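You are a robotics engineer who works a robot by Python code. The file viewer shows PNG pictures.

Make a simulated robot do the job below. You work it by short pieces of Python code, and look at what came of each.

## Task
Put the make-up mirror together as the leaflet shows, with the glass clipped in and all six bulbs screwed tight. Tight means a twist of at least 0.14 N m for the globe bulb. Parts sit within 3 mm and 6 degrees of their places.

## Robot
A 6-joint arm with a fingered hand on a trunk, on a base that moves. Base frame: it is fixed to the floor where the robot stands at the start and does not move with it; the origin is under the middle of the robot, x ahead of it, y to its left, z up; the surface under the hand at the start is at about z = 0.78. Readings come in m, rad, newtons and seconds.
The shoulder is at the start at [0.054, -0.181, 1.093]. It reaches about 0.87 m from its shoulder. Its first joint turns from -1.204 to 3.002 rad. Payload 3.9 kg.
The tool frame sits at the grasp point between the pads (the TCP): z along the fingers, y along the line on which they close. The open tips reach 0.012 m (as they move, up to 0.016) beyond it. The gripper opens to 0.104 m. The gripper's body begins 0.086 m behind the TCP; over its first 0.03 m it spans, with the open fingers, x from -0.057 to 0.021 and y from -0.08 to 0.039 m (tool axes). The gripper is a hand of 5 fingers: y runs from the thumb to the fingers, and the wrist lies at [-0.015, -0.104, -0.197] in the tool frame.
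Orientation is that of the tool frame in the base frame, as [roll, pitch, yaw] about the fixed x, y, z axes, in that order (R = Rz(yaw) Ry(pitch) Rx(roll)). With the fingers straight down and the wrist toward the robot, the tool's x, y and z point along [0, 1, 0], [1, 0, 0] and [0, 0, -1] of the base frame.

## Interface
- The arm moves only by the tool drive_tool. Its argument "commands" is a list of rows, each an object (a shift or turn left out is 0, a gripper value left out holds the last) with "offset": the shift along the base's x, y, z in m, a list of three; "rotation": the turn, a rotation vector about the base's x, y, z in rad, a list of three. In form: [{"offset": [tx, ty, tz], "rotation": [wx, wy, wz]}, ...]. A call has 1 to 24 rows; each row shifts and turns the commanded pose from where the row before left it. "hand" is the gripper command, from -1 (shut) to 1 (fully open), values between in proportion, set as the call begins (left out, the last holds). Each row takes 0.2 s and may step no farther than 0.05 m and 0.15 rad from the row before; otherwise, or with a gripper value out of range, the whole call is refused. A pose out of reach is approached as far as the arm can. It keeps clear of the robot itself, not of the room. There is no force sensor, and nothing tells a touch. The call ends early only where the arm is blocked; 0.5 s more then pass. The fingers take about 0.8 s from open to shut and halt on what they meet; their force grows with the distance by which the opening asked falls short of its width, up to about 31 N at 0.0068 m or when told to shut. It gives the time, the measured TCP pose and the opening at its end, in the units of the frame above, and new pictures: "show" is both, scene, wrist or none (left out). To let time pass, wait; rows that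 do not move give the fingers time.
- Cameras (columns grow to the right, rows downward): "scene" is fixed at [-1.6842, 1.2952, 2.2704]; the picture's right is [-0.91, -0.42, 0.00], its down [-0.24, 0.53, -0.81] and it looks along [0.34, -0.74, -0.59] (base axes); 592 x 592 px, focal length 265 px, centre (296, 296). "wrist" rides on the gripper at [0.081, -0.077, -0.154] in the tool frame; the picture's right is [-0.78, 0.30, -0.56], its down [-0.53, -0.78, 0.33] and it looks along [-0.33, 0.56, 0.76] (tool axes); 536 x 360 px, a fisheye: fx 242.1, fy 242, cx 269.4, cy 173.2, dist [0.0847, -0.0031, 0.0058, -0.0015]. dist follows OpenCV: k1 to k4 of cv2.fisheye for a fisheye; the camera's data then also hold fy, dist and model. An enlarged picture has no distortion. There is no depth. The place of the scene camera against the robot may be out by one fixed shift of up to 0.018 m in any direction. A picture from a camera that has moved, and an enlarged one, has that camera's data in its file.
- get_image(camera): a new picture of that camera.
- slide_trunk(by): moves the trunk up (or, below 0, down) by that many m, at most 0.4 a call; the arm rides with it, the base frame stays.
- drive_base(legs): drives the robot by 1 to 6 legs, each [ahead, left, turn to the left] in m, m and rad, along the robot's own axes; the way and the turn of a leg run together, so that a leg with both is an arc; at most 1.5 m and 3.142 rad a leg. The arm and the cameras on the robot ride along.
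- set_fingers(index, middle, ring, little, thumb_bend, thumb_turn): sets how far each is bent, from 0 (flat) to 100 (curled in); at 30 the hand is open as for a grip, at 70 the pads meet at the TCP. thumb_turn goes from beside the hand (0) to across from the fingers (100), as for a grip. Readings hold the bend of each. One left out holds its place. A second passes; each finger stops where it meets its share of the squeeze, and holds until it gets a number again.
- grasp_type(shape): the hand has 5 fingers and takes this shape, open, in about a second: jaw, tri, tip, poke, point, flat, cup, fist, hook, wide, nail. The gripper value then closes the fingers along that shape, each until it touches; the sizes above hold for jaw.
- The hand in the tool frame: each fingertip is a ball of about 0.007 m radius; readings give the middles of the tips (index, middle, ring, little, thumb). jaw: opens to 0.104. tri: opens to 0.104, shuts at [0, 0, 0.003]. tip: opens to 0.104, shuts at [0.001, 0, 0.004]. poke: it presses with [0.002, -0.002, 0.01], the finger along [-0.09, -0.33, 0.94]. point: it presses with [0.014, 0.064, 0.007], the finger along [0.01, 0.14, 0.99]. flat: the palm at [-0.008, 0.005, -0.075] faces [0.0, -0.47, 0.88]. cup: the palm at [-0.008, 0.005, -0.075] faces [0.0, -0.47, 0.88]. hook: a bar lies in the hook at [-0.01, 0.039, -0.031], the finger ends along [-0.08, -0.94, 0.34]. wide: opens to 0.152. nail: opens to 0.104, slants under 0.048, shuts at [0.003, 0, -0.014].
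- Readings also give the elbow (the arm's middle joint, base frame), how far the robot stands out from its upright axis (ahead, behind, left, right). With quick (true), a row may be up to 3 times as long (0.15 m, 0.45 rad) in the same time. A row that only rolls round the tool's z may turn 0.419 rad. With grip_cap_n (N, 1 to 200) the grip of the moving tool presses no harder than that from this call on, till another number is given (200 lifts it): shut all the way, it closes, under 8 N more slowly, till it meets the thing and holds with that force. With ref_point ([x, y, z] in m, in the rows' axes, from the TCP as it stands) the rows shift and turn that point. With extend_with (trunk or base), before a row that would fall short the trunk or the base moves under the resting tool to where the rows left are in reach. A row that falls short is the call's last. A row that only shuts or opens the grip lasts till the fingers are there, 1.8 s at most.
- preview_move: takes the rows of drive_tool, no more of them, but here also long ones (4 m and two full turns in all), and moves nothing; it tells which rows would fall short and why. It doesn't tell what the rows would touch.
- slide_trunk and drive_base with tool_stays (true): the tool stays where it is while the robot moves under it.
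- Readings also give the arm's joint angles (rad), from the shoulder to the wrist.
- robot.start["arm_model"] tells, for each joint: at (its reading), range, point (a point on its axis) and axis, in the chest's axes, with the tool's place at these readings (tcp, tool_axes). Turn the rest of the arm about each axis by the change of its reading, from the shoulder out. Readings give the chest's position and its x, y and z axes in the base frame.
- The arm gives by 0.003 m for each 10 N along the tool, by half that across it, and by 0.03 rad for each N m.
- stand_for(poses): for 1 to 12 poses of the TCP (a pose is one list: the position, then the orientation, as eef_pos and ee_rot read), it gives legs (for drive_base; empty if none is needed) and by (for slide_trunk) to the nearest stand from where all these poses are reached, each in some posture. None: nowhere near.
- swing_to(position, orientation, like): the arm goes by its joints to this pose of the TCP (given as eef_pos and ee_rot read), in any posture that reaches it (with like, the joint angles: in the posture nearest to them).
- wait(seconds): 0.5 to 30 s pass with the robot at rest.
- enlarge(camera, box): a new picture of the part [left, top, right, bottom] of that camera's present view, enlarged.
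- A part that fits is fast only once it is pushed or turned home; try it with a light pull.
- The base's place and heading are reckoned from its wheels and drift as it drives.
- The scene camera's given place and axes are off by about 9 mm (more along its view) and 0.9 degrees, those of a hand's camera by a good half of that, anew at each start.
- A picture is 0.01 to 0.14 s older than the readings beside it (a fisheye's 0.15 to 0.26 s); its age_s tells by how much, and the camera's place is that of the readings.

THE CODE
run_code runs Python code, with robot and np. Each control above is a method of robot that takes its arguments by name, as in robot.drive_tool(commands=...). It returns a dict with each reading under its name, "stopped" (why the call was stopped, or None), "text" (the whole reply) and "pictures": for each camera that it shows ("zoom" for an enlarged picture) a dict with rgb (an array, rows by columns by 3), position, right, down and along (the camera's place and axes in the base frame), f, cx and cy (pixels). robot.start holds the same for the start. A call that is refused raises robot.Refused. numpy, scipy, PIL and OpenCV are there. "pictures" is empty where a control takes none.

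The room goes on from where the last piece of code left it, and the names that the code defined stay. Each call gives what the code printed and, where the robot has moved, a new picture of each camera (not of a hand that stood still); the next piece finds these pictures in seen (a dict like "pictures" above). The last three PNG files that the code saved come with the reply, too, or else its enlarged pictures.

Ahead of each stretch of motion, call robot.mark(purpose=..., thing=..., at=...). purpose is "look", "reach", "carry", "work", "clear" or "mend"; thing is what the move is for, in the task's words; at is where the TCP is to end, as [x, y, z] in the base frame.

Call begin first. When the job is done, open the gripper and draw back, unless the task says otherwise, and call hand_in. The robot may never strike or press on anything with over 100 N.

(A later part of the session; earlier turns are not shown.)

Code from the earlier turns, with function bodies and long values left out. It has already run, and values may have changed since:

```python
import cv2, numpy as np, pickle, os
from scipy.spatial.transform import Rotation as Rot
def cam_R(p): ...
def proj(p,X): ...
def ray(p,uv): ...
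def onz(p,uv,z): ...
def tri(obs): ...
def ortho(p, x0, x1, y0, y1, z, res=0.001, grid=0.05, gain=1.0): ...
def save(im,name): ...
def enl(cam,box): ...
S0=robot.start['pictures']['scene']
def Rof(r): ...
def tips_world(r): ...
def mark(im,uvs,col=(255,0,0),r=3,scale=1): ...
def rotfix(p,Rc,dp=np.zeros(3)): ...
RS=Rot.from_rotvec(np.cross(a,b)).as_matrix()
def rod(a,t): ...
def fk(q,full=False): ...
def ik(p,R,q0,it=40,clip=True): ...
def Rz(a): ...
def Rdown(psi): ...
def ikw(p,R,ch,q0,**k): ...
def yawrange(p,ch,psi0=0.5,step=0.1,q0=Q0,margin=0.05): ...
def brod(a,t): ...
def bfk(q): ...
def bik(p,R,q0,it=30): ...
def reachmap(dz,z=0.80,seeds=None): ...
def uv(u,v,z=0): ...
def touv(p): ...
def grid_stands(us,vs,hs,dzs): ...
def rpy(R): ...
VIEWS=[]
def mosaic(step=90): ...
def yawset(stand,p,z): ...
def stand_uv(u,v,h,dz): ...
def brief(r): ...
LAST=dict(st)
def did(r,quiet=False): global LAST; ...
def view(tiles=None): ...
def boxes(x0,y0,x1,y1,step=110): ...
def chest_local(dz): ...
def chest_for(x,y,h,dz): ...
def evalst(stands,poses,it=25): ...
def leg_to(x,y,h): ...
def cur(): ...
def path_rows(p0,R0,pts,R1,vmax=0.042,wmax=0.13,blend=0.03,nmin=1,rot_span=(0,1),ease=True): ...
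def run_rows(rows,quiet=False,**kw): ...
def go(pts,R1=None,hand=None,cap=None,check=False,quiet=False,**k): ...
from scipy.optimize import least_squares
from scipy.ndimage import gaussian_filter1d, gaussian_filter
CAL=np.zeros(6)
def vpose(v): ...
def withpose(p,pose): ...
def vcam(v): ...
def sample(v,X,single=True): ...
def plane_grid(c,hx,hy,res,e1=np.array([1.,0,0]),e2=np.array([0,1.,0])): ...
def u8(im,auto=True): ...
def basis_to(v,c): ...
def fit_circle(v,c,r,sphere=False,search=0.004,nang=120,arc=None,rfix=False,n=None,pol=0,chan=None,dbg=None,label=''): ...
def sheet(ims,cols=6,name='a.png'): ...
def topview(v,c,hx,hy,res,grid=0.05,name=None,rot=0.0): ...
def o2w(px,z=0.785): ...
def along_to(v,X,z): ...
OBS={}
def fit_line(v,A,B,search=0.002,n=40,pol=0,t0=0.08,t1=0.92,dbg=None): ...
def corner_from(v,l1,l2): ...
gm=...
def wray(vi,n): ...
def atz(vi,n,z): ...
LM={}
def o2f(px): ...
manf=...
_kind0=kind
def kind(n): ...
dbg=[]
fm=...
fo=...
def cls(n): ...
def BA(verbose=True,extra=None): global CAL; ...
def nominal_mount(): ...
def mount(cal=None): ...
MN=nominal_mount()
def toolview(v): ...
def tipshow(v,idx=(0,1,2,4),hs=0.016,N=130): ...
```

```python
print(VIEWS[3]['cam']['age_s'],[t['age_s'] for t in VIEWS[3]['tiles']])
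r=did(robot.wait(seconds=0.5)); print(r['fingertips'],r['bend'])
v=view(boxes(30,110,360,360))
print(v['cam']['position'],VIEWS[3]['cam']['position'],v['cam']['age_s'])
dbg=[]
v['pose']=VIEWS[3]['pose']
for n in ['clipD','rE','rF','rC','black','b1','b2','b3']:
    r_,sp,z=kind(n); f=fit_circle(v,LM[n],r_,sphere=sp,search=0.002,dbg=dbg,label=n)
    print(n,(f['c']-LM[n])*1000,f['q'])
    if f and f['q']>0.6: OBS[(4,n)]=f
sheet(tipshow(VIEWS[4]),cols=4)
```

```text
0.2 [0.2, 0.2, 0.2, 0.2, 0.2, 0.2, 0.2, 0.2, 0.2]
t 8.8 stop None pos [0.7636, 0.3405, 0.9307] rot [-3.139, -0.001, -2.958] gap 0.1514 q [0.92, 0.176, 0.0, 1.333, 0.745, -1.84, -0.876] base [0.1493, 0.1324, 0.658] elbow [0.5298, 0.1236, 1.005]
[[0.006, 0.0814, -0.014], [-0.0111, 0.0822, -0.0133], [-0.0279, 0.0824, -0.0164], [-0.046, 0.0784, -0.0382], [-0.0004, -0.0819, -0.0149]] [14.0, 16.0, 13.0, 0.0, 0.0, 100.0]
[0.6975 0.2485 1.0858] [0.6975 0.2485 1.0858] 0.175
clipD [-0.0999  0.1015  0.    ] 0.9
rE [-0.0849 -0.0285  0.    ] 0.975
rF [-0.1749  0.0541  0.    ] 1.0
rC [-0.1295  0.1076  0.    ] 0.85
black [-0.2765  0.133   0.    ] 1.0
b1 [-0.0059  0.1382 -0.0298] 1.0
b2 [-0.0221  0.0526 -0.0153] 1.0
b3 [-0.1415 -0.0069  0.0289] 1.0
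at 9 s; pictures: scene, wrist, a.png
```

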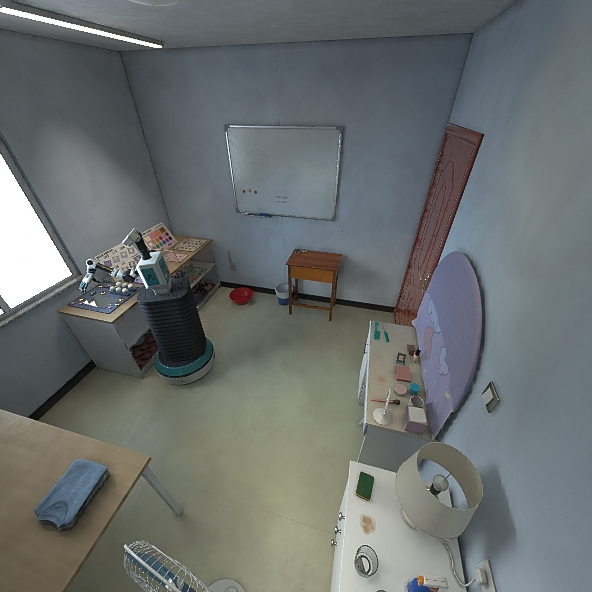

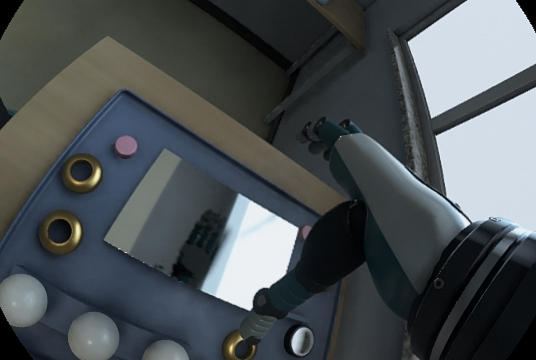

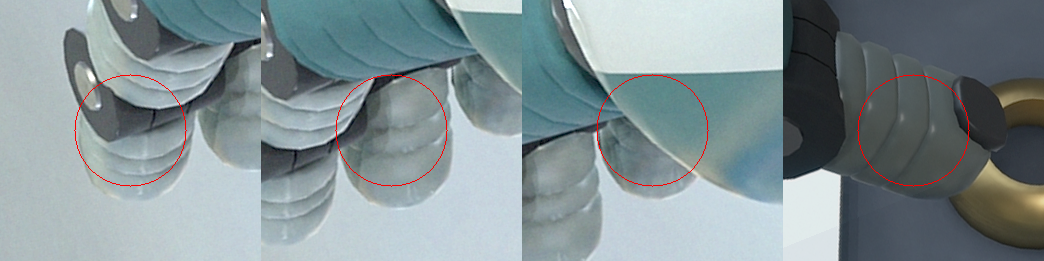

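```python
TIPOBS=[]
old=mount()
def addtip(vi,i,dx,dy,fd):
    w=toolview(VIEWS[vi]); c=np.array(VIEWS[vi]['r']['fingertips'][i]); e1,e2=basis_to(w,c)
    X=c+dy*0.001*e1+dx*0.001*e2; d=(X-old[0])@old[1]; TIPOBS.append((c,d/np.linalg.norm(d),np.array(fd)/np.linalg.norm(fd)))
for a in [(0,0,1.0,1.7,[0,0,1]),(0,1,2.1,2.0,[0,0,1]),(0,2,0.4,2.8,[0,0,1]),(0,4,1.1,0.4,[0,-0.3,1]),(4,0,0.4,2.0,[0,0.4,1]),(4,1,1.0,2.8,[0,0.4,1]),(4,2,-0.2,1.7,[0,0.4,1]),(4,4,1.5,0.4,[0,-0.8,0.6])]: addtip(*a)
def tipres(cal):
    p,R=mount(cal); out=[]
    for c,d,fd in TIPOBS:
        e=np.cross((c-p)@R,d); g=np.cross(fd@R,d); gn=g/np.linalg.norm(g)
        a=e@gn; out+=list((e-a*gn)/0.0015)+[a/0.0035]
    return np.array(out)
v=VIEWS[4]; ks=['gFL','gFR','gNR','gNL']
Ls=[fit_line(v,LM[ks[i]],LM[ks[(i+1)%4]],search=0.0012) for i in range(4)]; print([l and float(l['q']) for l in Ls])
for i in range(4):
    if Ls[i-1] and Ls[i]: OBS[(4,ks[i])]=corner_from(v,Ls[i-1],Ls[i])
s=BA(extra=tipres); print(mount(), tipres(CAL).reshape(-1,4)[:,3]*3.5)
def glasspose():
    C=np.array([LM[k] for k in ks]); c=C.mean(0); a=(C[0]+C[1]-C[2]-C[3])/2; b=(C[0]+C[3]-C[1]-C[2])/2
    print('glass c',c,'len',np.linalg.norm(a),'wid',np.linalg.norm(b),'yaw',np.degrees(np.arctan2(a[1],a[0])),np.degrees(np.arctan2(-b[0],b[1])),'pitch',np.degrees(np.arcsin(a[2]/np.linalg.norm(a))),'roll',np.degrees(np.arcsin(b[2]/np.linalg.norm(b))))
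    return c,a/np.linalg.norm(a),b/np.linalg.norm(b)
gc,ga,gb=glasspose()
save(np.zeros((8,8,3),np.uint8),'a.png')
```

```text
[0.75, 0.7, 1.0, 0.85]
cost 25.206864100924037 110 cal [ 0.0056 -0.0006  0.0056 -0.0041 -0.0022 -0.0043] sd [0.0032 0.0021 0.0043 0.0009 0.0011 0.0014]
dv [[ 1.0628 -0.2907  0.8777 -0.4839 -0.0588 -0.7044]
 [-1.0564  0.2969 -0.7918 -0.6767 -0.7303  0.7425]
 [-0.21    0.0024  0.3168 -0.4832  0.589   0.5502]
 [ 0.1819  0.0655 -0.176  -0.3328  0.9882 -0.4246]
 [ 0.0221 -0.0741 -0.2266  0.039   0.1994 -0.4755]]
stands [[ 0.0026  0.0026  0.012 ]
 [-0.     -0.     -0.    ]]
{'b': (np.float64(0.8367), np.float64(44.73)), 'black': (np.float64(0.7993), np.float64(42.59)), 'clip': (np.float64(0.7961), np.float64(26.02)), 'gFL': (np.float64(0.8032), np.float64(26.0)), 'gFR': (np.float64(0.8044), np.float64(26.0)), 'gNL': (np.float64(0.7895), np.float64(26.0)), 'gNR': (np.float64(0.7887), np.float64(26.0)), 'k1': (np.float64(0.8122), np.float64(9.65)), 'k2': (np.float64(0.8171), np.float64(3.8)), 'p': (np.float64(0.8119), np.float64(5.68)), 'r': (np.float64(0.799), np.float64(25.65)), 's': (np.float64(0.8223), np.float64(23.66)), 'silver': (np.float64(0.8021), np.float64(24.02)), 'top': (np.float64(0.8047), np.float64(26.0))} sd z [0.0016 0.0017 0.0017 0.002  0.0018 0.002  0.0021 0.0026 0.0043 0.002  0.0017 0.0018 0.0017 0.0024]
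rms mm 0.15708546519311548 [((0, 'oNR'), np.float64(0.77)), ((0, 'oFR'), np.float64(0.55)), ((1, 'gFL'), np.float64(0.44)), ((0, 'eNR'), np.float64(0.44)), ((3, 'gFR'), np.float64(0.43)), ((1, 'gNR'), np.float64(0.43)), ((0, 'eNL'), np.float64(0.39)), ((1, 'eNL'), np.float64(0.39))]
(array([ 0.0873, -0.0797, -0.1555]), array([[-0.7794, -0.5319, -0.3312],
       [ 0.2914, -0.7757,  0.5598],
       [-0.5547,  0.3398,  0.7595]])) [-0.1378 -0.4562 -1.2816  0.0318 -0.3477 -0.9378 -0.3276 -0.7458]
glass c [0.7624 0.3453 0.7965] len 0.22790840019490852 wid 0.1385507548693843 yaw 9.711389896510552 9.440790632210854 pitch 3.7004084463962297 roll -0.08477625043433534
at 9 s; pictures: a.png
```

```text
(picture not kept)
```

```python
def scz(X,half=22,scale=1.5,name=None):
    c=proj(rotfix(S0,RS),np.array(X)); z=enl('scene',[c[0]-half,c[1]-half,c[0]+half,c[1]+half]); z=rotfix(z,RS)
    if name: save(cv2.resize(u8(z['rgb'].astype(float)**0.8*3),None,fx=scale,fy=scale,interpolation=cv2.INTER_CUBIC),name)
    return z
z=scz(np.array(LAST['eef_pos'])+[0,0,0.0],half=20,name='a.png')
w=enl('wrist',[215,95,385,360]); save(cv2.resize(u8(w['rgb'].astype(float)**0.6*8),None,fx=1.5,fy=1.5,interpolation=cv2.INTER_CUBIC),'b.png')
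```

```text
at 9 s; pictures: a.png, b.png
```

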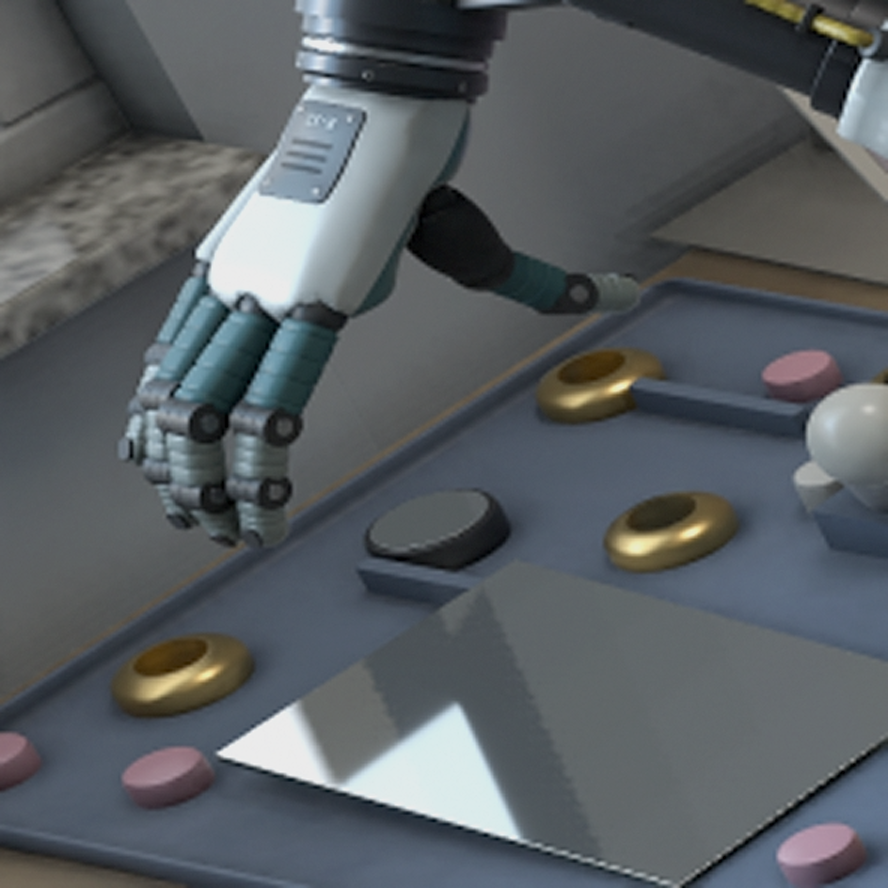

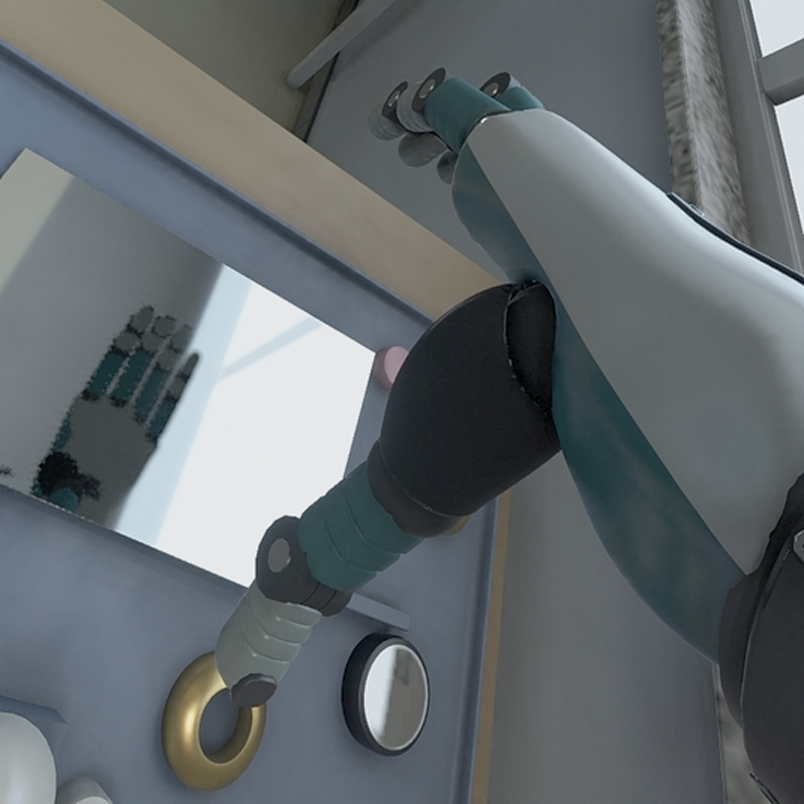

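```python
def sideview(v,x,y0=-0.11,y1=0.11,z0=-0.11,z1=0.02,res=0.0003):
    w=toolview(v); ys=np.arange(y0,y1,res); zs=np.arange(z0,z1,res)
    X=np.stack([np.full((len(zs),len(ys)),x),np.tile(ys,(len(zs),1)),np.tile(zs[:,None],(1,len(ys)))],-1)
    im=u8(np.maximum(0,sample(w,X))**0.6*8); ov=im.copy()
    for y in np.arange(np.ceil(y0/0.02)*0.02,y1,0.02): c=int(round((y-y0)/res)); cv2.line(ov,(c,0),(c,im.shape[0]),(255,255,0),1); cv2.putText(im,'%d'%round(y*1000),(c+2,10),0,0.35,(255,255,0),1)
    for z in np.arange(np.ceil(z0/0.02)*0.02,z1,0.02): c=int(round((z-z0)/res)); cv2.line(ov,(0,c),(im.shape[1],c),(255,255,0),1); cv2.putText(im,'%d'%round(z*1000),(2,c-2),0,0.35,(255,255,0),1)
    im=cv2.addWeighted(im,0.8,ov,0.2,0)
    for i in(0,4):
        t=v['r']['fingertips'][i]; cv2.circle(im,(int((t[1]-y0)/res),int((t[2]-z0)/res)),int(0.007/res),(255,0,0),1)
    return im
VIEWS[4]['tiles'].append(w)
sheet([sideview(VIEWS[0],0.0),sideview(VIEWS[4],0.0),sideview(VIEWS[0],0.0125),sideview(VIEWS[4],0.0125)],cols=2)
```

```text
at 9 s; pictures: a.png
```

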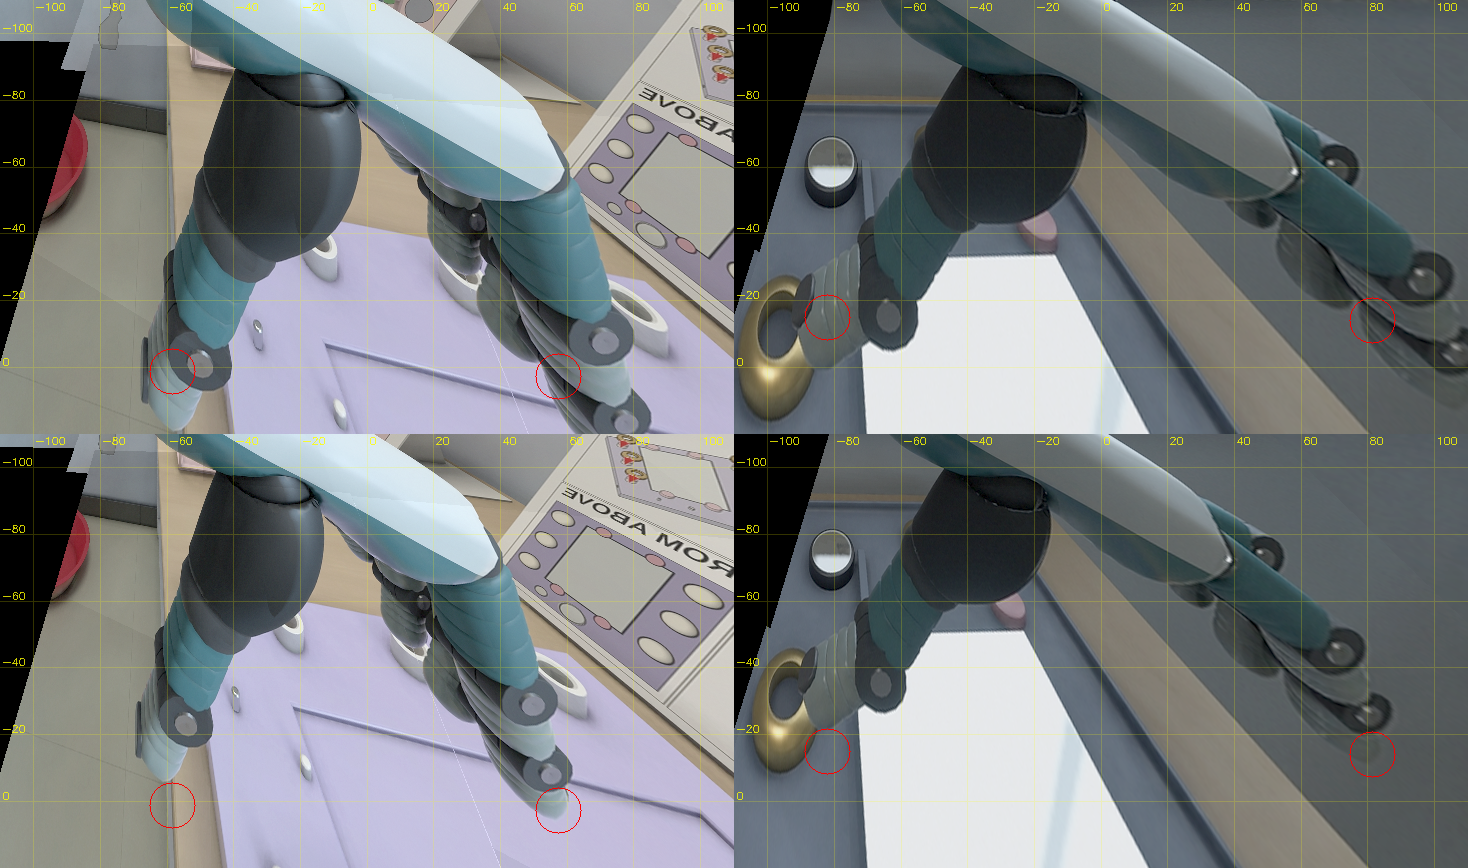

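```python
r=did(robot.set_fingers(index=2,middle=5,ring=1,little=0,thumb_bend=22)); print(r['fingertips'],r['bend'])
v=view([[215,85,385,255],[190,230,320,360]])
save(sideview(v,0.0115,y0=-0.1,y1=0.125),'a.png')
t=np.array(r['fingertips']); print(np.linalg.norm(t[:3,1:]-t[4,1:],axis=1),np.degrees(np.arctan2(t[:3,2]-t[4,2],t[:3,1]-t[4,1])))
```

```text
t 10.0 stop None pos [0.7636, 0.3405, 0.9308] rot [-3.139, -0.001, -2.958] gap 0.1459 q [0.92, 0.176, 0.0, 1.333, 0.745, -1.84, -0.876] base [0.1493, 0.1324, 0.658] elbow [0.5298, 0.1236, 1.005]
[[0.0104, 0.094, -0.0215], [-0.011, 0.0879, -0.0081], [-0.032, 0.0954, -0.0214], [-0.0537, 0.0766, -0.0357], [-0.018, -0.063, -0.0028]] [2.0, 12.0, 3.0, 1.0, 28.0, 100.0]
[0.1581 0.151  0.1595] [-6.7924 -2.0115 -6.6972]
at 10 s; pictures: scene, wrist, a.png
```

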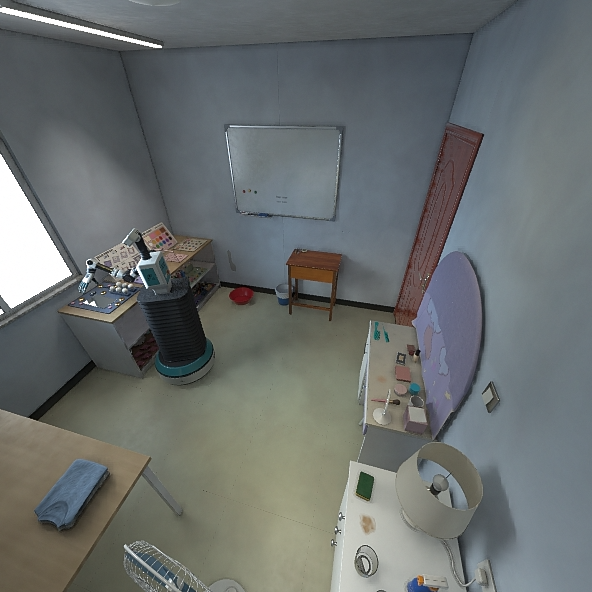

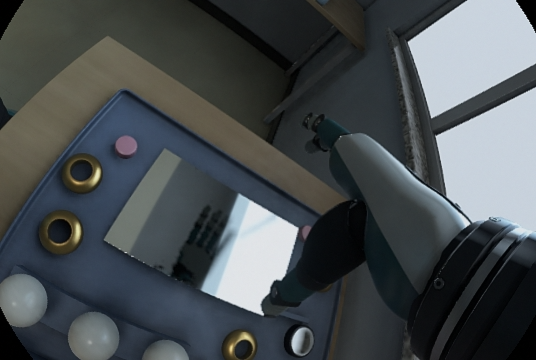

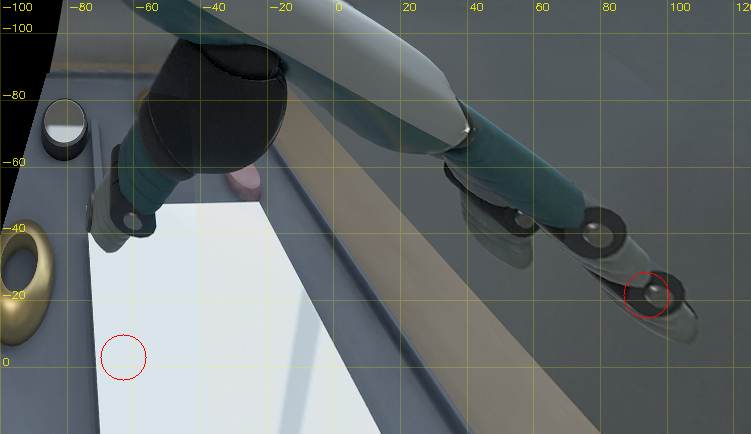

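```python
print(r['text'][:200])
r=did(robot.wait(seconds=0.5)); print(r['fingertips'],r['bend'],r['shape'])
v=view([[215,85,385,255],[190,230,320,360]])
t=np.array(r['fingertips']); print(np.linalg.norm(t[:3,1:]-t[4,1:],axis=1),np.degrees(np.arctan2(t[:3,2]-t[4,2],t[:3,1]-t[4,1])))
sheet([sideview(v,t[0,0]+0.0075,y0=-0.1,y1=0.125),sideview(v,t[4,0]+0.0095,y0=-0.1,y1=0.125)],cols=2)
z=scz(np.array(LAST['eef_pos'])+[0,0,0.02],half=17,name='b.png',scale=1.2)
```

```text
time: 10.0
eef_pos: [0.7636, 0.3405, 0.9308]
ee_rot: [-3.139, -0.001, -2.958]
finger_gap: 0.1459
shape: fingers
bend: [2.0, 12.0, 3.0, 1.0, 28.0, 100.0]
fingertips: [[0.0104, 0.094, -0.0215], [-0.011,
t 10.5 stop None pos [0.7636, 0.3405, 0.9307] rot [-3.139, -0.001, -2.958] gap 0.146 q [0.92, 0.176, 0.0, 1.333, 0.745, -1.84, -0.876] base [0.1493, 0.1324, 0.658] elbow [0.5298, 0.1236, 1.005]
[[0.0104, 0.094, -0.0215], [-0.011, 0.097, -0.0124], [-0.0316, 0.0971, -0.0235], [-0.0537, 0.0766, -0.0357], [-0.018, -0.063, -0.0028]] [2.0, 6.0, 1.0, 1.0, 28.0, 100.0] fingers
[0.1581 0.1603 0.1614] [-6.7924 -3.4336 -7.3671]
at 10 s; pictures: scene, wrist, a.png, b.png
```

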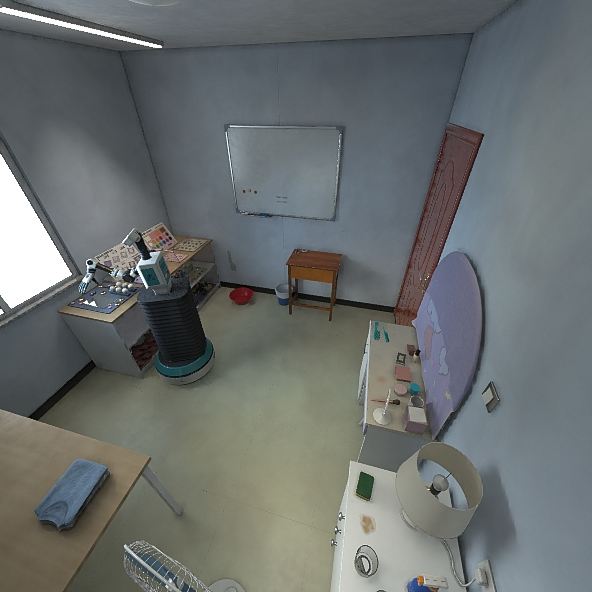

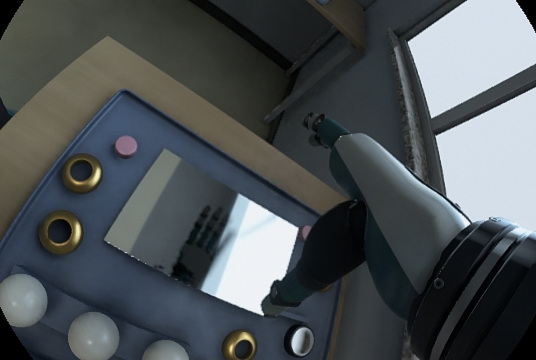

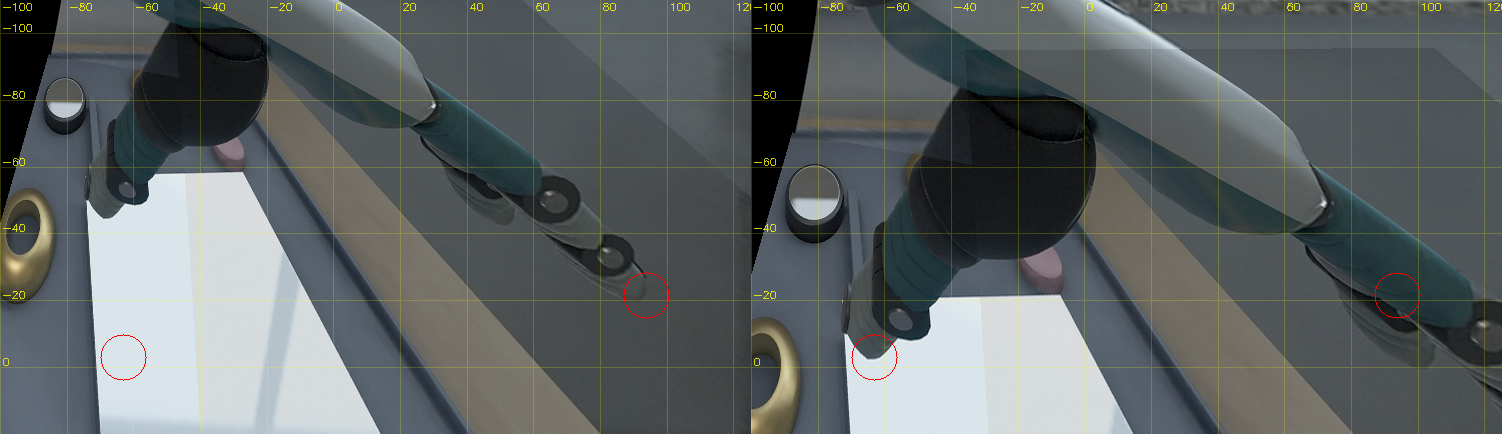

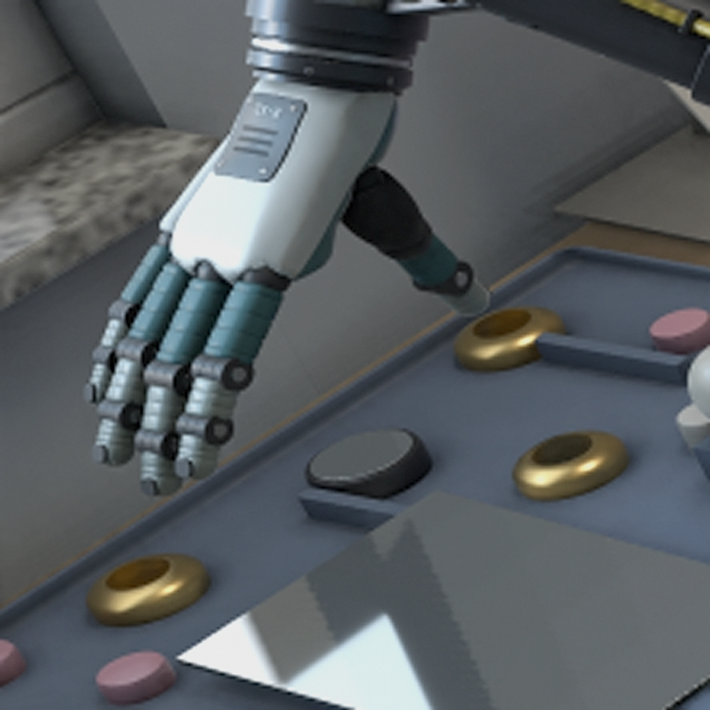

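```python
def Ry(a): return Rot.from_euler('y',a).as_matrix()
def Rx(a): return Rot.from_euler('x',a).as_matrix()
def glass_grasp(clear=0.0008,dz=-0.0005,tilt=2.8):
    gc,ga,gb=glasspose(); yaw=np.arctan2(ga[1],ga[0])*0.7+0.3*np.arctan2(-gb[0],gb[1])
    R=Rdown(yaw+np.pi/2)@Rx(np.radians(tilt)); b=np.array([-np.sin(yaw),np.cos(yaw),0])
    wid=np.linalg.norm(LM['gFL']+LM['gNL']-LM['gFR']-LM['gNR'])/2
    ball=gc+b*(wid/2+0.007+clear)+[0,0,dz]
    return ball-R@np.array([-0.003,0.082,-0.0135]),R,b
pg,Rgl,b_=glass_grasp(); print(pg,Rgl)
r=did(robot.grasp_type(shape='wide'))
go(pg+[0,0,0.03]+b_*0.004,Rgl)
v=view(boxes(60,70,390,360)); vi=len(VIEWS)-1; print(LAST['fingertips'])
def observe(vi,names,search=0.003,qmin=0.6,show=None):
    v=VIEWS[vi]; dbg=[]
    for n in names:
        r_,sp,z=kind(n); u=proj(vcam(v),LM[n])
        if not(5<u[0]<531 and 5<u[1]<355): continue
        f=fit_circle(v,LM[n],r_,sphere=sp,search=search,dbg=dbg,label=n,pol=(-1 if cls(n) in('s','p','k1') else 0))
        if f and f['q']>qmin: OBS[(vi,n)]=f; print(n,((f['c']-LM[n])*1000).round(1),round(f['q'],2),end=' | ')
    print()
    if show and dbg: sheet(dbg,cols=8,name=show)
observe(vi,['clipD','clipB','clipA','rA','rE','rF','rC','black','b1','b2','b3'],show='a.png')
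Ls=[fit_line(v,LM[ks[i]],LM[ks[(i+1)%4]],search=0.0025) for i in range(4)]; print([l and float(l['q']) for l in Ls])
for i in range(4):
    if Ls[i-1] and Ls[i]: OBS[(vi,ks[i])]=corner_from(v,Ls[i-1],Ls[i])
```

```text
glass c [0.7624 0.3453 0.7965] len 0.22790840019490852 wid 0.1385507548693843 yaw 9.711389896510552 9.440790632210854 pitch 3.7004084463962297 roll -0.08477625043433534
[0.7604 0.3394 0.7865] [[-0.9859 -0.1671  0.0082]
 [-0.1673  0.9847 -0.0482]
 [ 0.     -0.0488 -0.9988]]
t 11.4 stop None pos [0.7636, 0.3405, 0.9307] rot [-3.139, -0.001, -2.958] gap 0.1518 q [0.92, 0.176, 0.0, 1.333, 0.745, -1.84, -0.876] base [0.1493, 0.1324, 0.658] elbow [0.5298, 0.1236, 1.005]
t 12.7 stop None pos [0.7599, 0.3411, 0.8174] rot [-3.101, -0.002, -2.966] gap 0.1518 q [0.81, 0.133, 0.0, 1.162, 0.648, -1.623, -1.033] base [0.1493, 0.1324, 0.658] elbow [0.503, 0.1207, 0.9776]
  n 5 err mm [ 0.1996 -2.275   0.9128] rot err [0.0078 0.0034 0.0075]
[[0.0056, 0.0834, -0.0149], [-0.0101, 0.0833, -0.0125], [-0.0285, 0.0825, -0.0166], [-0.0459, 0.0779, -0.0389], [-0.0004, -0.0841, -0.0149]]
clipD [ 0.3 -1.4  0. ] 0.94 | rE [ 0.3 -0.4  0. ] 0.98 | rF [ 0.4 -0.9  0. ] 0.91 | 
[0.65, 0.625, 1.0, 1.0]
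at 13 s; pictures: scene, wrist, a.png
```

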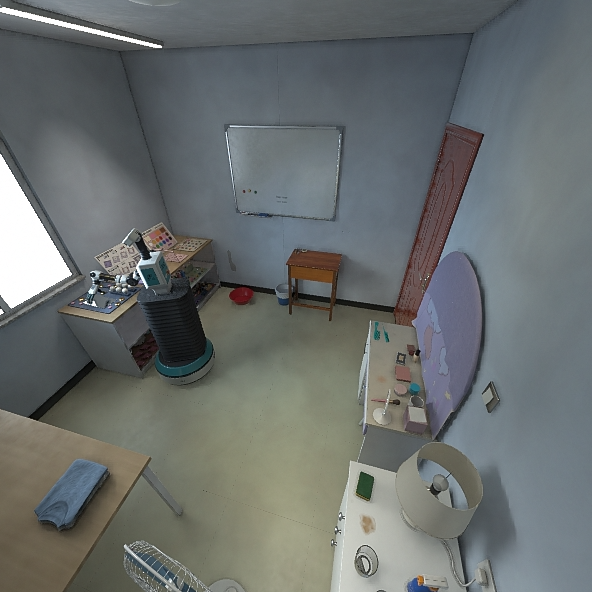

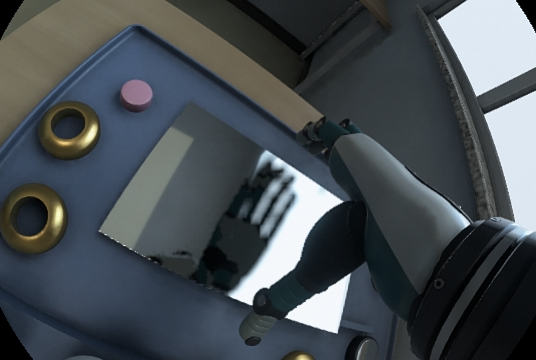

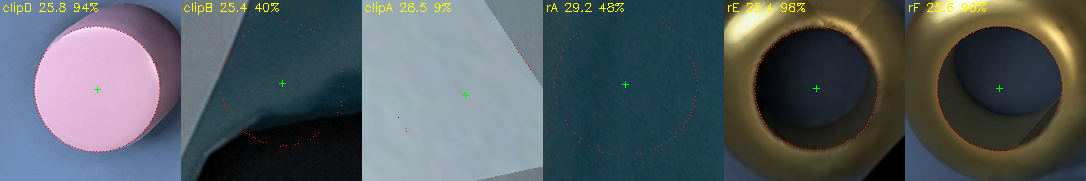

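```python
MN=nominal_mount()
s=BA(extra=tipres); print(mount())
pg,Rgl,b_=glass_grasp(); print(pg)
P,Rc=vpose(VIEWS[vi]); mp,mR=mount(); Rt=Rc@mR.T; print('tool from camera',P-Rt@mp,Rot.from_matrix(Rt@cur()[1].T).as_rotvec(),'read',cur()[0])
def overlay(v,pts=(),lines=(),box=None,scale=1.0,circles=(),name=None,gam=0.65):
    z=enl('wrist',box); v['tiles'].append(z); z=withpose(z,vpose(v)); im=u8(z['rgb'].astype(float)**gam*(255**(1-gam)))
    im=cv2.resize(im,None,fx=scale,fy=scale,interpolation=cv2.INTER_CUBIC); f=lambda X:np.round((proj(z,X)*scale-0.5)*16).astype(np.int32)
    for L in lines: cv2.polylines(im,[f(np.array(L))],False,(255,0,0),1,cv2.LINE_AA,4)
    for c,r_ in circles:
        a=np.linspace(0,2*np.pi,60); cv2.polylines(im,[f(np.array(c)+r_*np.c_[np.cos(a),np.sin(a),0*a])],False,(255,0,0),1,cv2.LINE_AA,4)
    for X in pts: cv2.circle(im,tuple(int(a) for a in f(np.array(X))),40,(0,255,0),1,cv2.LINE_AA,4)
    if name: save(im,name)
    return im
im1=overlay(VIEWS[vi],lines=[[LM[k] for k in ks+ks[:1]]],box=[85,200,165,280])
im2=overlay(VIEWS[vi],lines=[[LM[k] for k in ks+ks[:1]]],box=[230,260,330,360])
sheet([im1,im2],cols=2)
```

```text
cost 27.13876809959134 117 cal [ 0.0054 -0.0005  0.0058 -0.0043 -0.002  -0.0047] sd [0.0032 0.0021 0.0042 0.0008 0.0011 0.0013]
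dv [[ 1.0711 -0.2917  0.7283 -0.5285 -0.0507 -0.692 ]
 [-1.0655  0.2929 -0.627  -0.6999 -0.775   0.7549]
 [-0.2511  0.0146  0.4691 -0.4981  0.5087  0.8241]
 [ 0.1575 -0.0391 -0.4782 -0.702   1.0712 -0.1753]
 [-0.0086 -0.1954 -0.5425 -0.2672  0.252  -0.2337]
 [ 0.0968  0.2186  0.4504  0.5011 -0.0963 -0.8273]]
stands [[ 0.0023  0.0006  0.0122]
 [-0.     -0.     -0.    ]]
{'b': (np.float64(0.8355), np.float64(44.89)), 'black': (np.float64(0.7979), np.float64(42.74)), 'clip': (np.float64(0.7948), np.float64(26.11)), 'gFL': (np.float64(0.8018), np.float64(26.0)), 'gFR': (np.float64(0.803), np.float64(26.0)), 'gNL': (np.float64(0.7882), np.float64(26.0)), 'gNR': (np.float64(0.7873), np.float64(26.0)), 'k1': (np.float64(0.8111), np.float64(9.69)), 'k2': (np.float64(0.816), np.float64(3.81)), 'p': (np.float64(0.8107), np.float64(5.7)), 'r': (np.float64(0.7976), np.float64(25.74)), 's': (np.float64(0.8211), np.float64(23.75)), 'silver': (np.float64(0.8007), np.float64(24.11)), 'top': (np.float64(0.8034), np.float64(26.0))} sd z [0.0015 0.0016 0.0015 0.0018 0.0016 0.0017 0.002  0.0025 0.0043 0.0019 0.0015 0.0017 0.0015 0.0023]
rms mm 0.155038036000174 [((0, 'oNR'), np.float64(0.76)), ((0, 'oFR'), np.float64(0.56)), ((1, 'gFL'), np.float64(0.48)), ((0, 'eNR'), np.float64(0.43)), ((1, 'gNR'), np.float64(0.43)), ((3, 'gFR'), np.float64(0.41)), ((0, 'eNL'), np.float64(0.4)), ((1, 'eNL'), np.float64(0.39))]
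(array([ 0.0877, -0.0805, -0.156 ]), array([[-0.7797, -0.5316, -0.331 ],
       [ 0.2908, -0.7755,  0.5604],
       [-0.5545,  0.3407,  0.7592]]))
glass c [0.7625 0.345  0.7951] len 0.22874827459378225 wid 0.13902873796758178 yaw 9.718114803421956 9.434720330889556 pitch 3.669448789787546 roll -0.061340487114809744
[0.7604 0.3393 0.7851]
tool from camera [0.7594 0.3422 0.8182] [ 0.0006  0.0012 -0.0005] read [0.7599 0.3411 0.8174]
at 13 s; pictures: a.png
```

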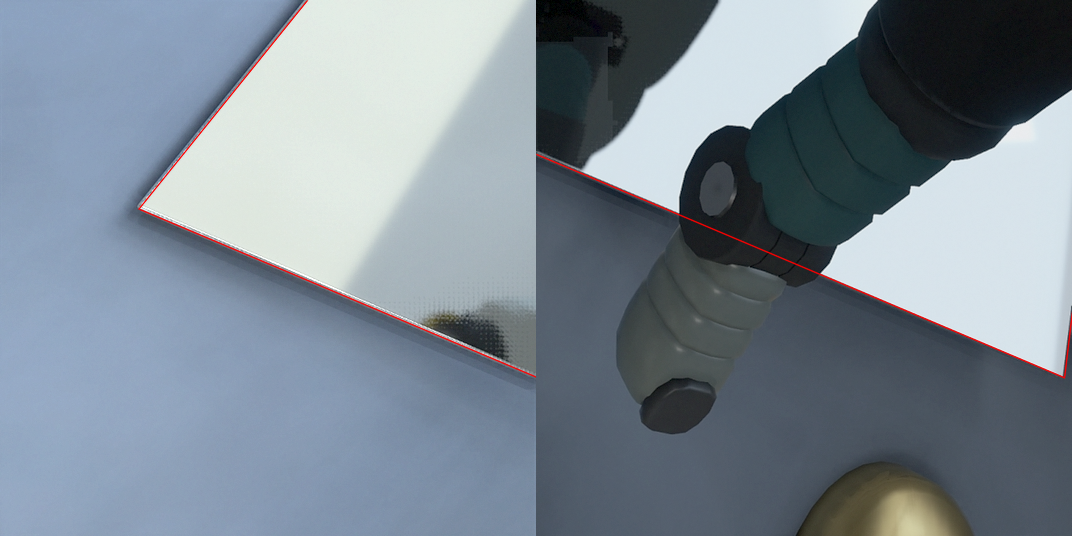

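```python
def toolpose(v):
    P,Rc=vpose(v); mp,mR=mount(); Rt=Rc@mR.T; return P-Rt@mp,Rt
def rel(d,w=(0,0,0),**k):
    p0,R0=cur(); d=np.array(d,float)
    return go(p0+d,np.array(w,float),**k)
d=np.array([0.7604,0.3393,0.7848])-toolpose(VIEWS[vi])[0]; print(d)
rel(d,vmax=0.012)
v=view([[250,80,370,200],[200,250,310,360],[85,150,205,290],[30,60,200,200]]); vi=len(VIEWS)-1
Ls=[fit_line(v,LM[ks[i]],LM[ks[(i+1)%4]],search=0.0025) for i in range(4)]; print([l and float(l['q']) for l in Ls])
print(LAST['fingertips']); print(tips_world(LAST))
sheet([u8(t['rgb'].astype(float)**0.65*7) for t in v['tiles'][:2]],cols=2)
z=scz(np.array(LAST['eef_pos'])+[0,0,0.03],half=17,name='b.png',scale=1.3)
```

```text
[ 0.001  -0.0029 -0.0334]
t 14.0 stop None pos [0.76, 0.3381, 0.7832] rot [-3.101, -0.002, -2.964] gap 0.1518 q [0.798, 0.133, 0.0, 1.077, 0.648, -1.545, -1.091] base [0.1493, 0.1324, 0.658] elbow [0.5012, 0.1182, 0.973]
  n 5 err mm [-0.9031 -0.1174 -0.812 ] rot err 
[0.325, 0.55, 1.0, 0.475]
[[0.0056, 0.0834, -0.0149], [-0.0101, 0.0833, -0.0125], [-0.0285, 0.0825, -0.0166], [-0.0459, 0.0779, -0.0389], [-0.0004, -0.0841, -0.0149]]
[[0.7397 0.4197 0.7947]
 [0.7552 0.4223 0.7923]
 [0.7734 0.4249 0.7964]
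 [0.7912 0.4244 0.8188]
 [0.7752 0.2561 0.8015]]
at 14 s; pictures: scene, wrist, a.png, b.png
```

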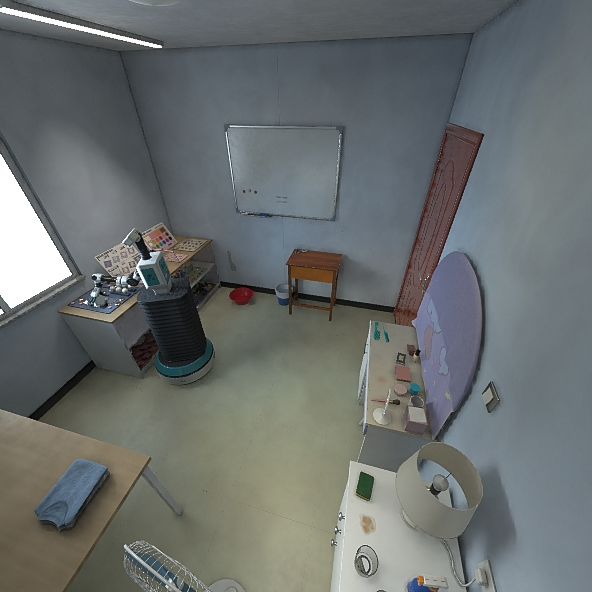

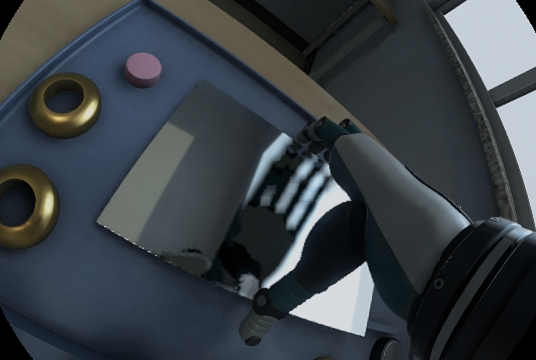

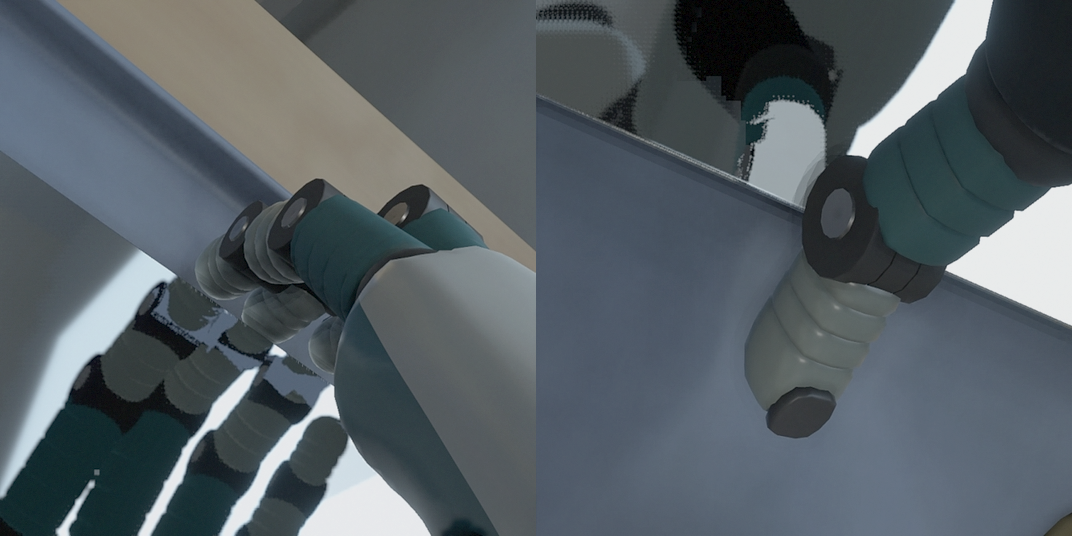

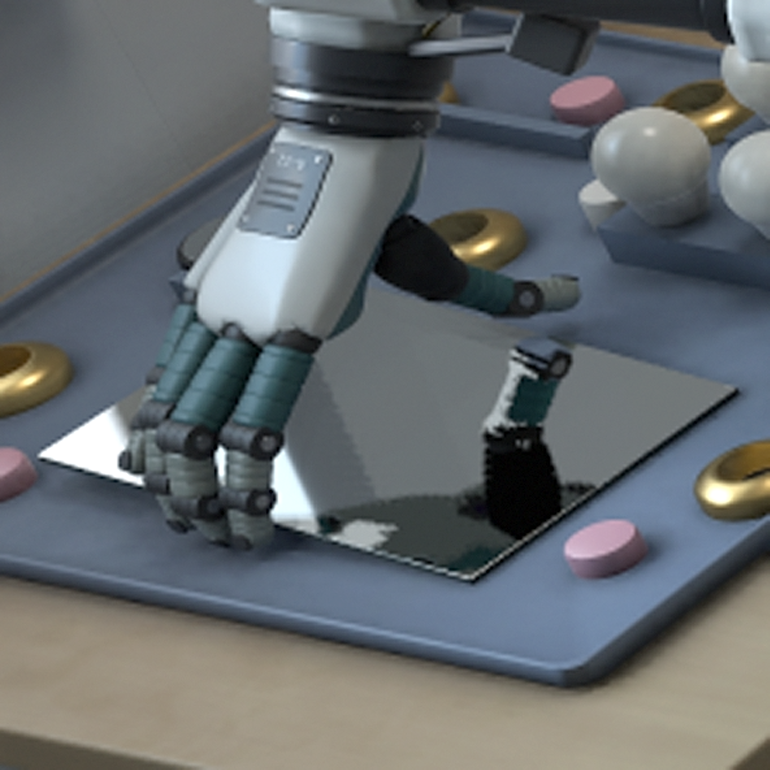

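```python
def grip(hand,cap=None,n=1,quiet=False):
    kw={} if cap is None else dict(grip_cap_n=cap)
    r=did(robot.drive_tool(commands=[dict(offset=[0,0,0],rotation=[0,0,0])]*n,hand=float(hand),**kw),quiet=quiet); 
    if not quiet: print('  tips',r['fingertips'],r['bend'])
    return r
robot.mark(purpose='reach',thing='glass',at=list(LAST['eef_pos']))
r=grip(0.70,cap=4,n=4)
v=view([[250,80,370,200],[200,250,310,360],[85,150,205,290],[30,60,200,200]]); vi=len(VIEWS)-1
sheet([u8(t['rgb'].astype(float)**0.65*7) for t in v['tiles'][:2]],cols=2)
z=scz(np.array(LAST['eef_pos'])+[0,0,0.03],half=17,name='b.png',scale=1.3)
```

```text
t 15.2 stop None pos [0.76, 0.3389, 0.7849] rot [-3.101, 0.003, -2.964] gap 0.1438 q [0.796, 0.131, 0.0, 1.084, 0.644, -1.545, -1.091] base [0.1493, 0.1324, 0.658] elbow [0.5002, 0.1208, 0.9745]
  tips [[0.006, 0.0779, -0.01], [-0.0113, 0.0792, -0.0102], [-0.0278, 0.0771, -0.0106], [-0.0432, 0.0705, -0.0294], [-0.0006, -0.0774, -0.0105]] [18.0, 18.0, 18.0, 12.0, 0.0, 100.0]
at 15 s; pictures: scene, wrist, a.png, b.png
```

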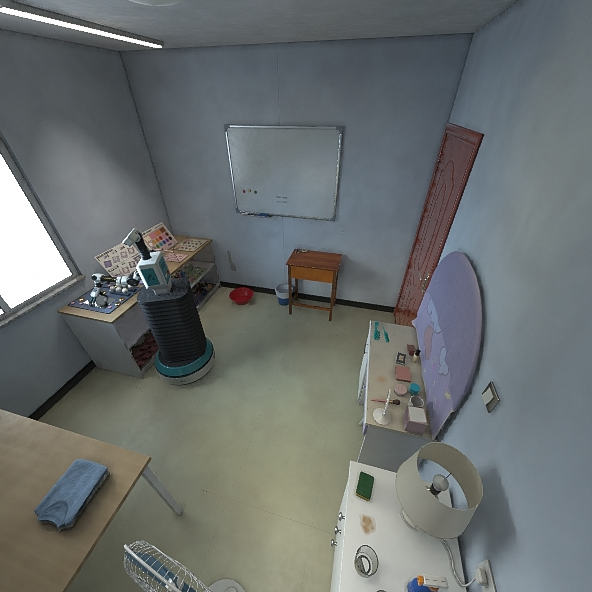

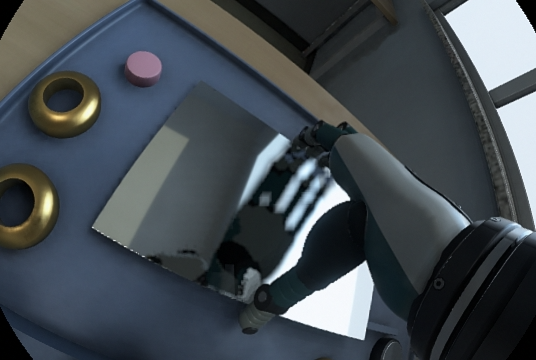

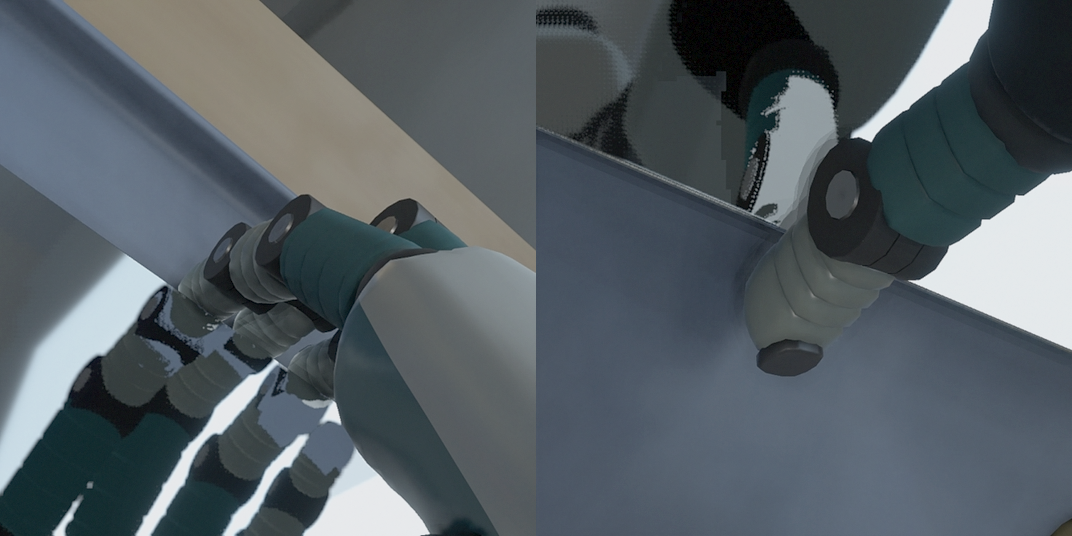

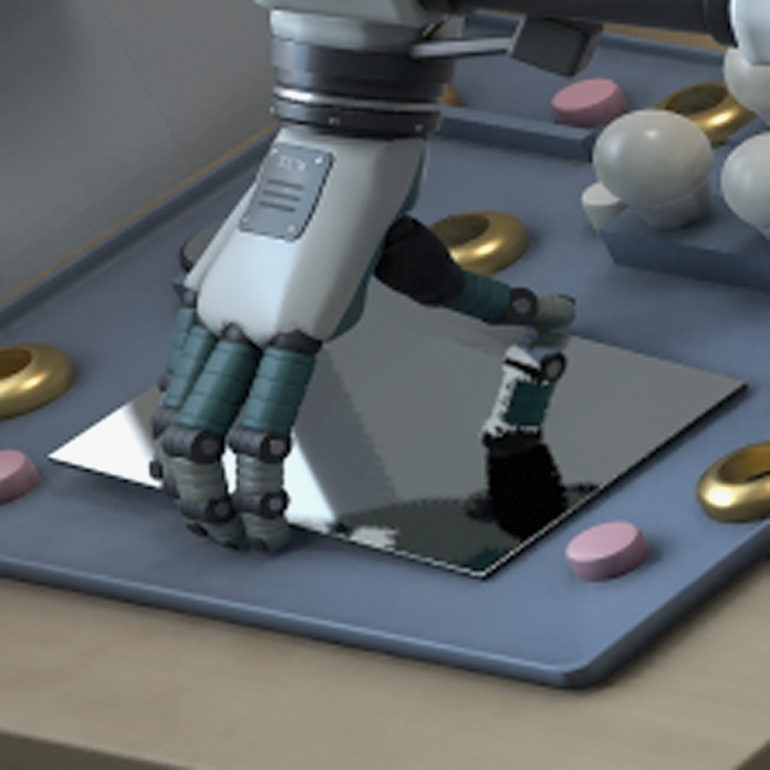

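```python
def glass_in_cam(v,C0,search=0.004,dims=(0.2287,0.139),w=None):
    # fit edges in view v (any frame), return corners for a rigid rectangle
    C=np.array(C0)
    for sr in(search,0.001):
        Ls=[fit_line(v,C[i],C[(i+1)%4],search=sr,n=50) for i in range(4)]
        c=C.mean(0); a=C[0]+C[1]-C[2]-C[3]; a/=np.linalg.norm(a); b=C[0]+C[3]-C[1]-C[2]; b-=a*(a@b); b/=np.linalg.norm(b); Rg_=np.c_[a,b,np.cross(a,b)]
        loc=np.array([[1,1,0],[1,-1,0],[-1,-1,0],[-1,1,0]])*np.r_[dims,0]/2; P,Rc=vpose(v)
        def cor(x): return c+x[:3]+loc@(Rot.from_rotvec(x[3:]).as_matrix()@Rg_).T
        def res(x):
            K=cor(x); o=[]
            for i,l in enumerate(Ls):
                if l and l['q']>0.25: o+=[(K[j]-P)@(Rc@l['n'])/0.0002 for j in(i,(i+1)%4)]
            return np.r_[o,x[:3]/0.01,x[3:]/0.05]
        s=least_squares(res,np.zeros(6),x_scale=0.001); C=cor(s.x)
    print('edges q',[l and round(float(l['q']),2) for l in Ls],'res',s.fun[:-6].round(1))
    return C
def descr(C):
    c=C.mean(0); a=C[0]+C[1]-C[2]-C[3]; a/=np.linalg.norm(a); b=C[0]+C[3]-C[1]-C[2]; b/=np.linalg.norm(b)
    print('c',c,'yaw %.2f pitch %.2f roll %.2f'%tuple(np.degrees([np.arctan2(a[1],a[0]),np.arcsin(a[2]),np.arcsin(b[2])])))
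v=VIEWS[vi]; C1=glass_in_cam(v,np.array([LM[k] for k in ks])-0.003*b_); descr(C1)
p_,R_=toolpose(v); Ct=(C1-p_)@R_; print(Ct)
robot.mark(purpose='carry',thing='glass',at=[0.773,-0.147,0.795])
rel([0,0,0.010],vmax=0.004)
print(LAST['fingertips'])
v=view([[250,80,370,200],[200,250,310,360],[85,150,205,290],[130,60,270,200]]); vi=len(VIEWS)-1
p_,R_=toolpose(v); C2=glass_in_cam(v,p_+Ct@R_.T); descr(C2); print((C2-p_)@R_)
z=scz(np.array(LAST['eef_pos'])+[0,0,0.02],half=17,name='b.png',scale=1.3)
```

```text
edges q [0.26, 0.52, 1.0, 0.58] res [-0.1  0.   0.1  0.   0.  -0.1  0.   0.1]
c [0.7624 0.3399 0.7959] yaw 9.90 pitch 3.17 roll -0.72
[[-0.1178  0.069  -0.0183]
 [-0.1173 -0.07   -0.0144]
 [ 0.1111 -0.0686 -0.0022]
 [ 0.1105  0.0703 -0.0061]]
t 16.5 stop None pos [0.7593, 0.3371, 0.7947] rot [-3.098, 0.001, -2.965] gap 0.1399 q [0.796, 0.133, 0.0, 1.115, 0.642, -1.573, -1.072] base [0.1493, 0.1324, 0.658] elbow [0.4981, 0.1201, 0.9747]
  n 4 err mm [-0.7 -1.8 -0.2] rot err 
[[0.0065, 0.0754, -0.0084], [-0.0116, 0.0775, -0.0079], [-0.0281, 0.0748, -0.0097], [-0.0428, 0.0689, -0.0279], [0.0002, -0.0753, -0.0063]]
edges q [0.12, 0.54, 1.0, 0.52] res [ 0. -0. -0.  0. -0.  0.]
c [0.7635 0.3394 0.7982] yaw 9.44 pitch 4.11 roll 0.89
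[[-0.1182  0.0667 -0.0167]
 [-0.1167 -0.072  -0.0085]
 [ 0.1114 -0.0687  0.0073]
 [ 0.11    0.07   -0.001 ]]
at 17 s; pictures: scene, wrist, b.png
```

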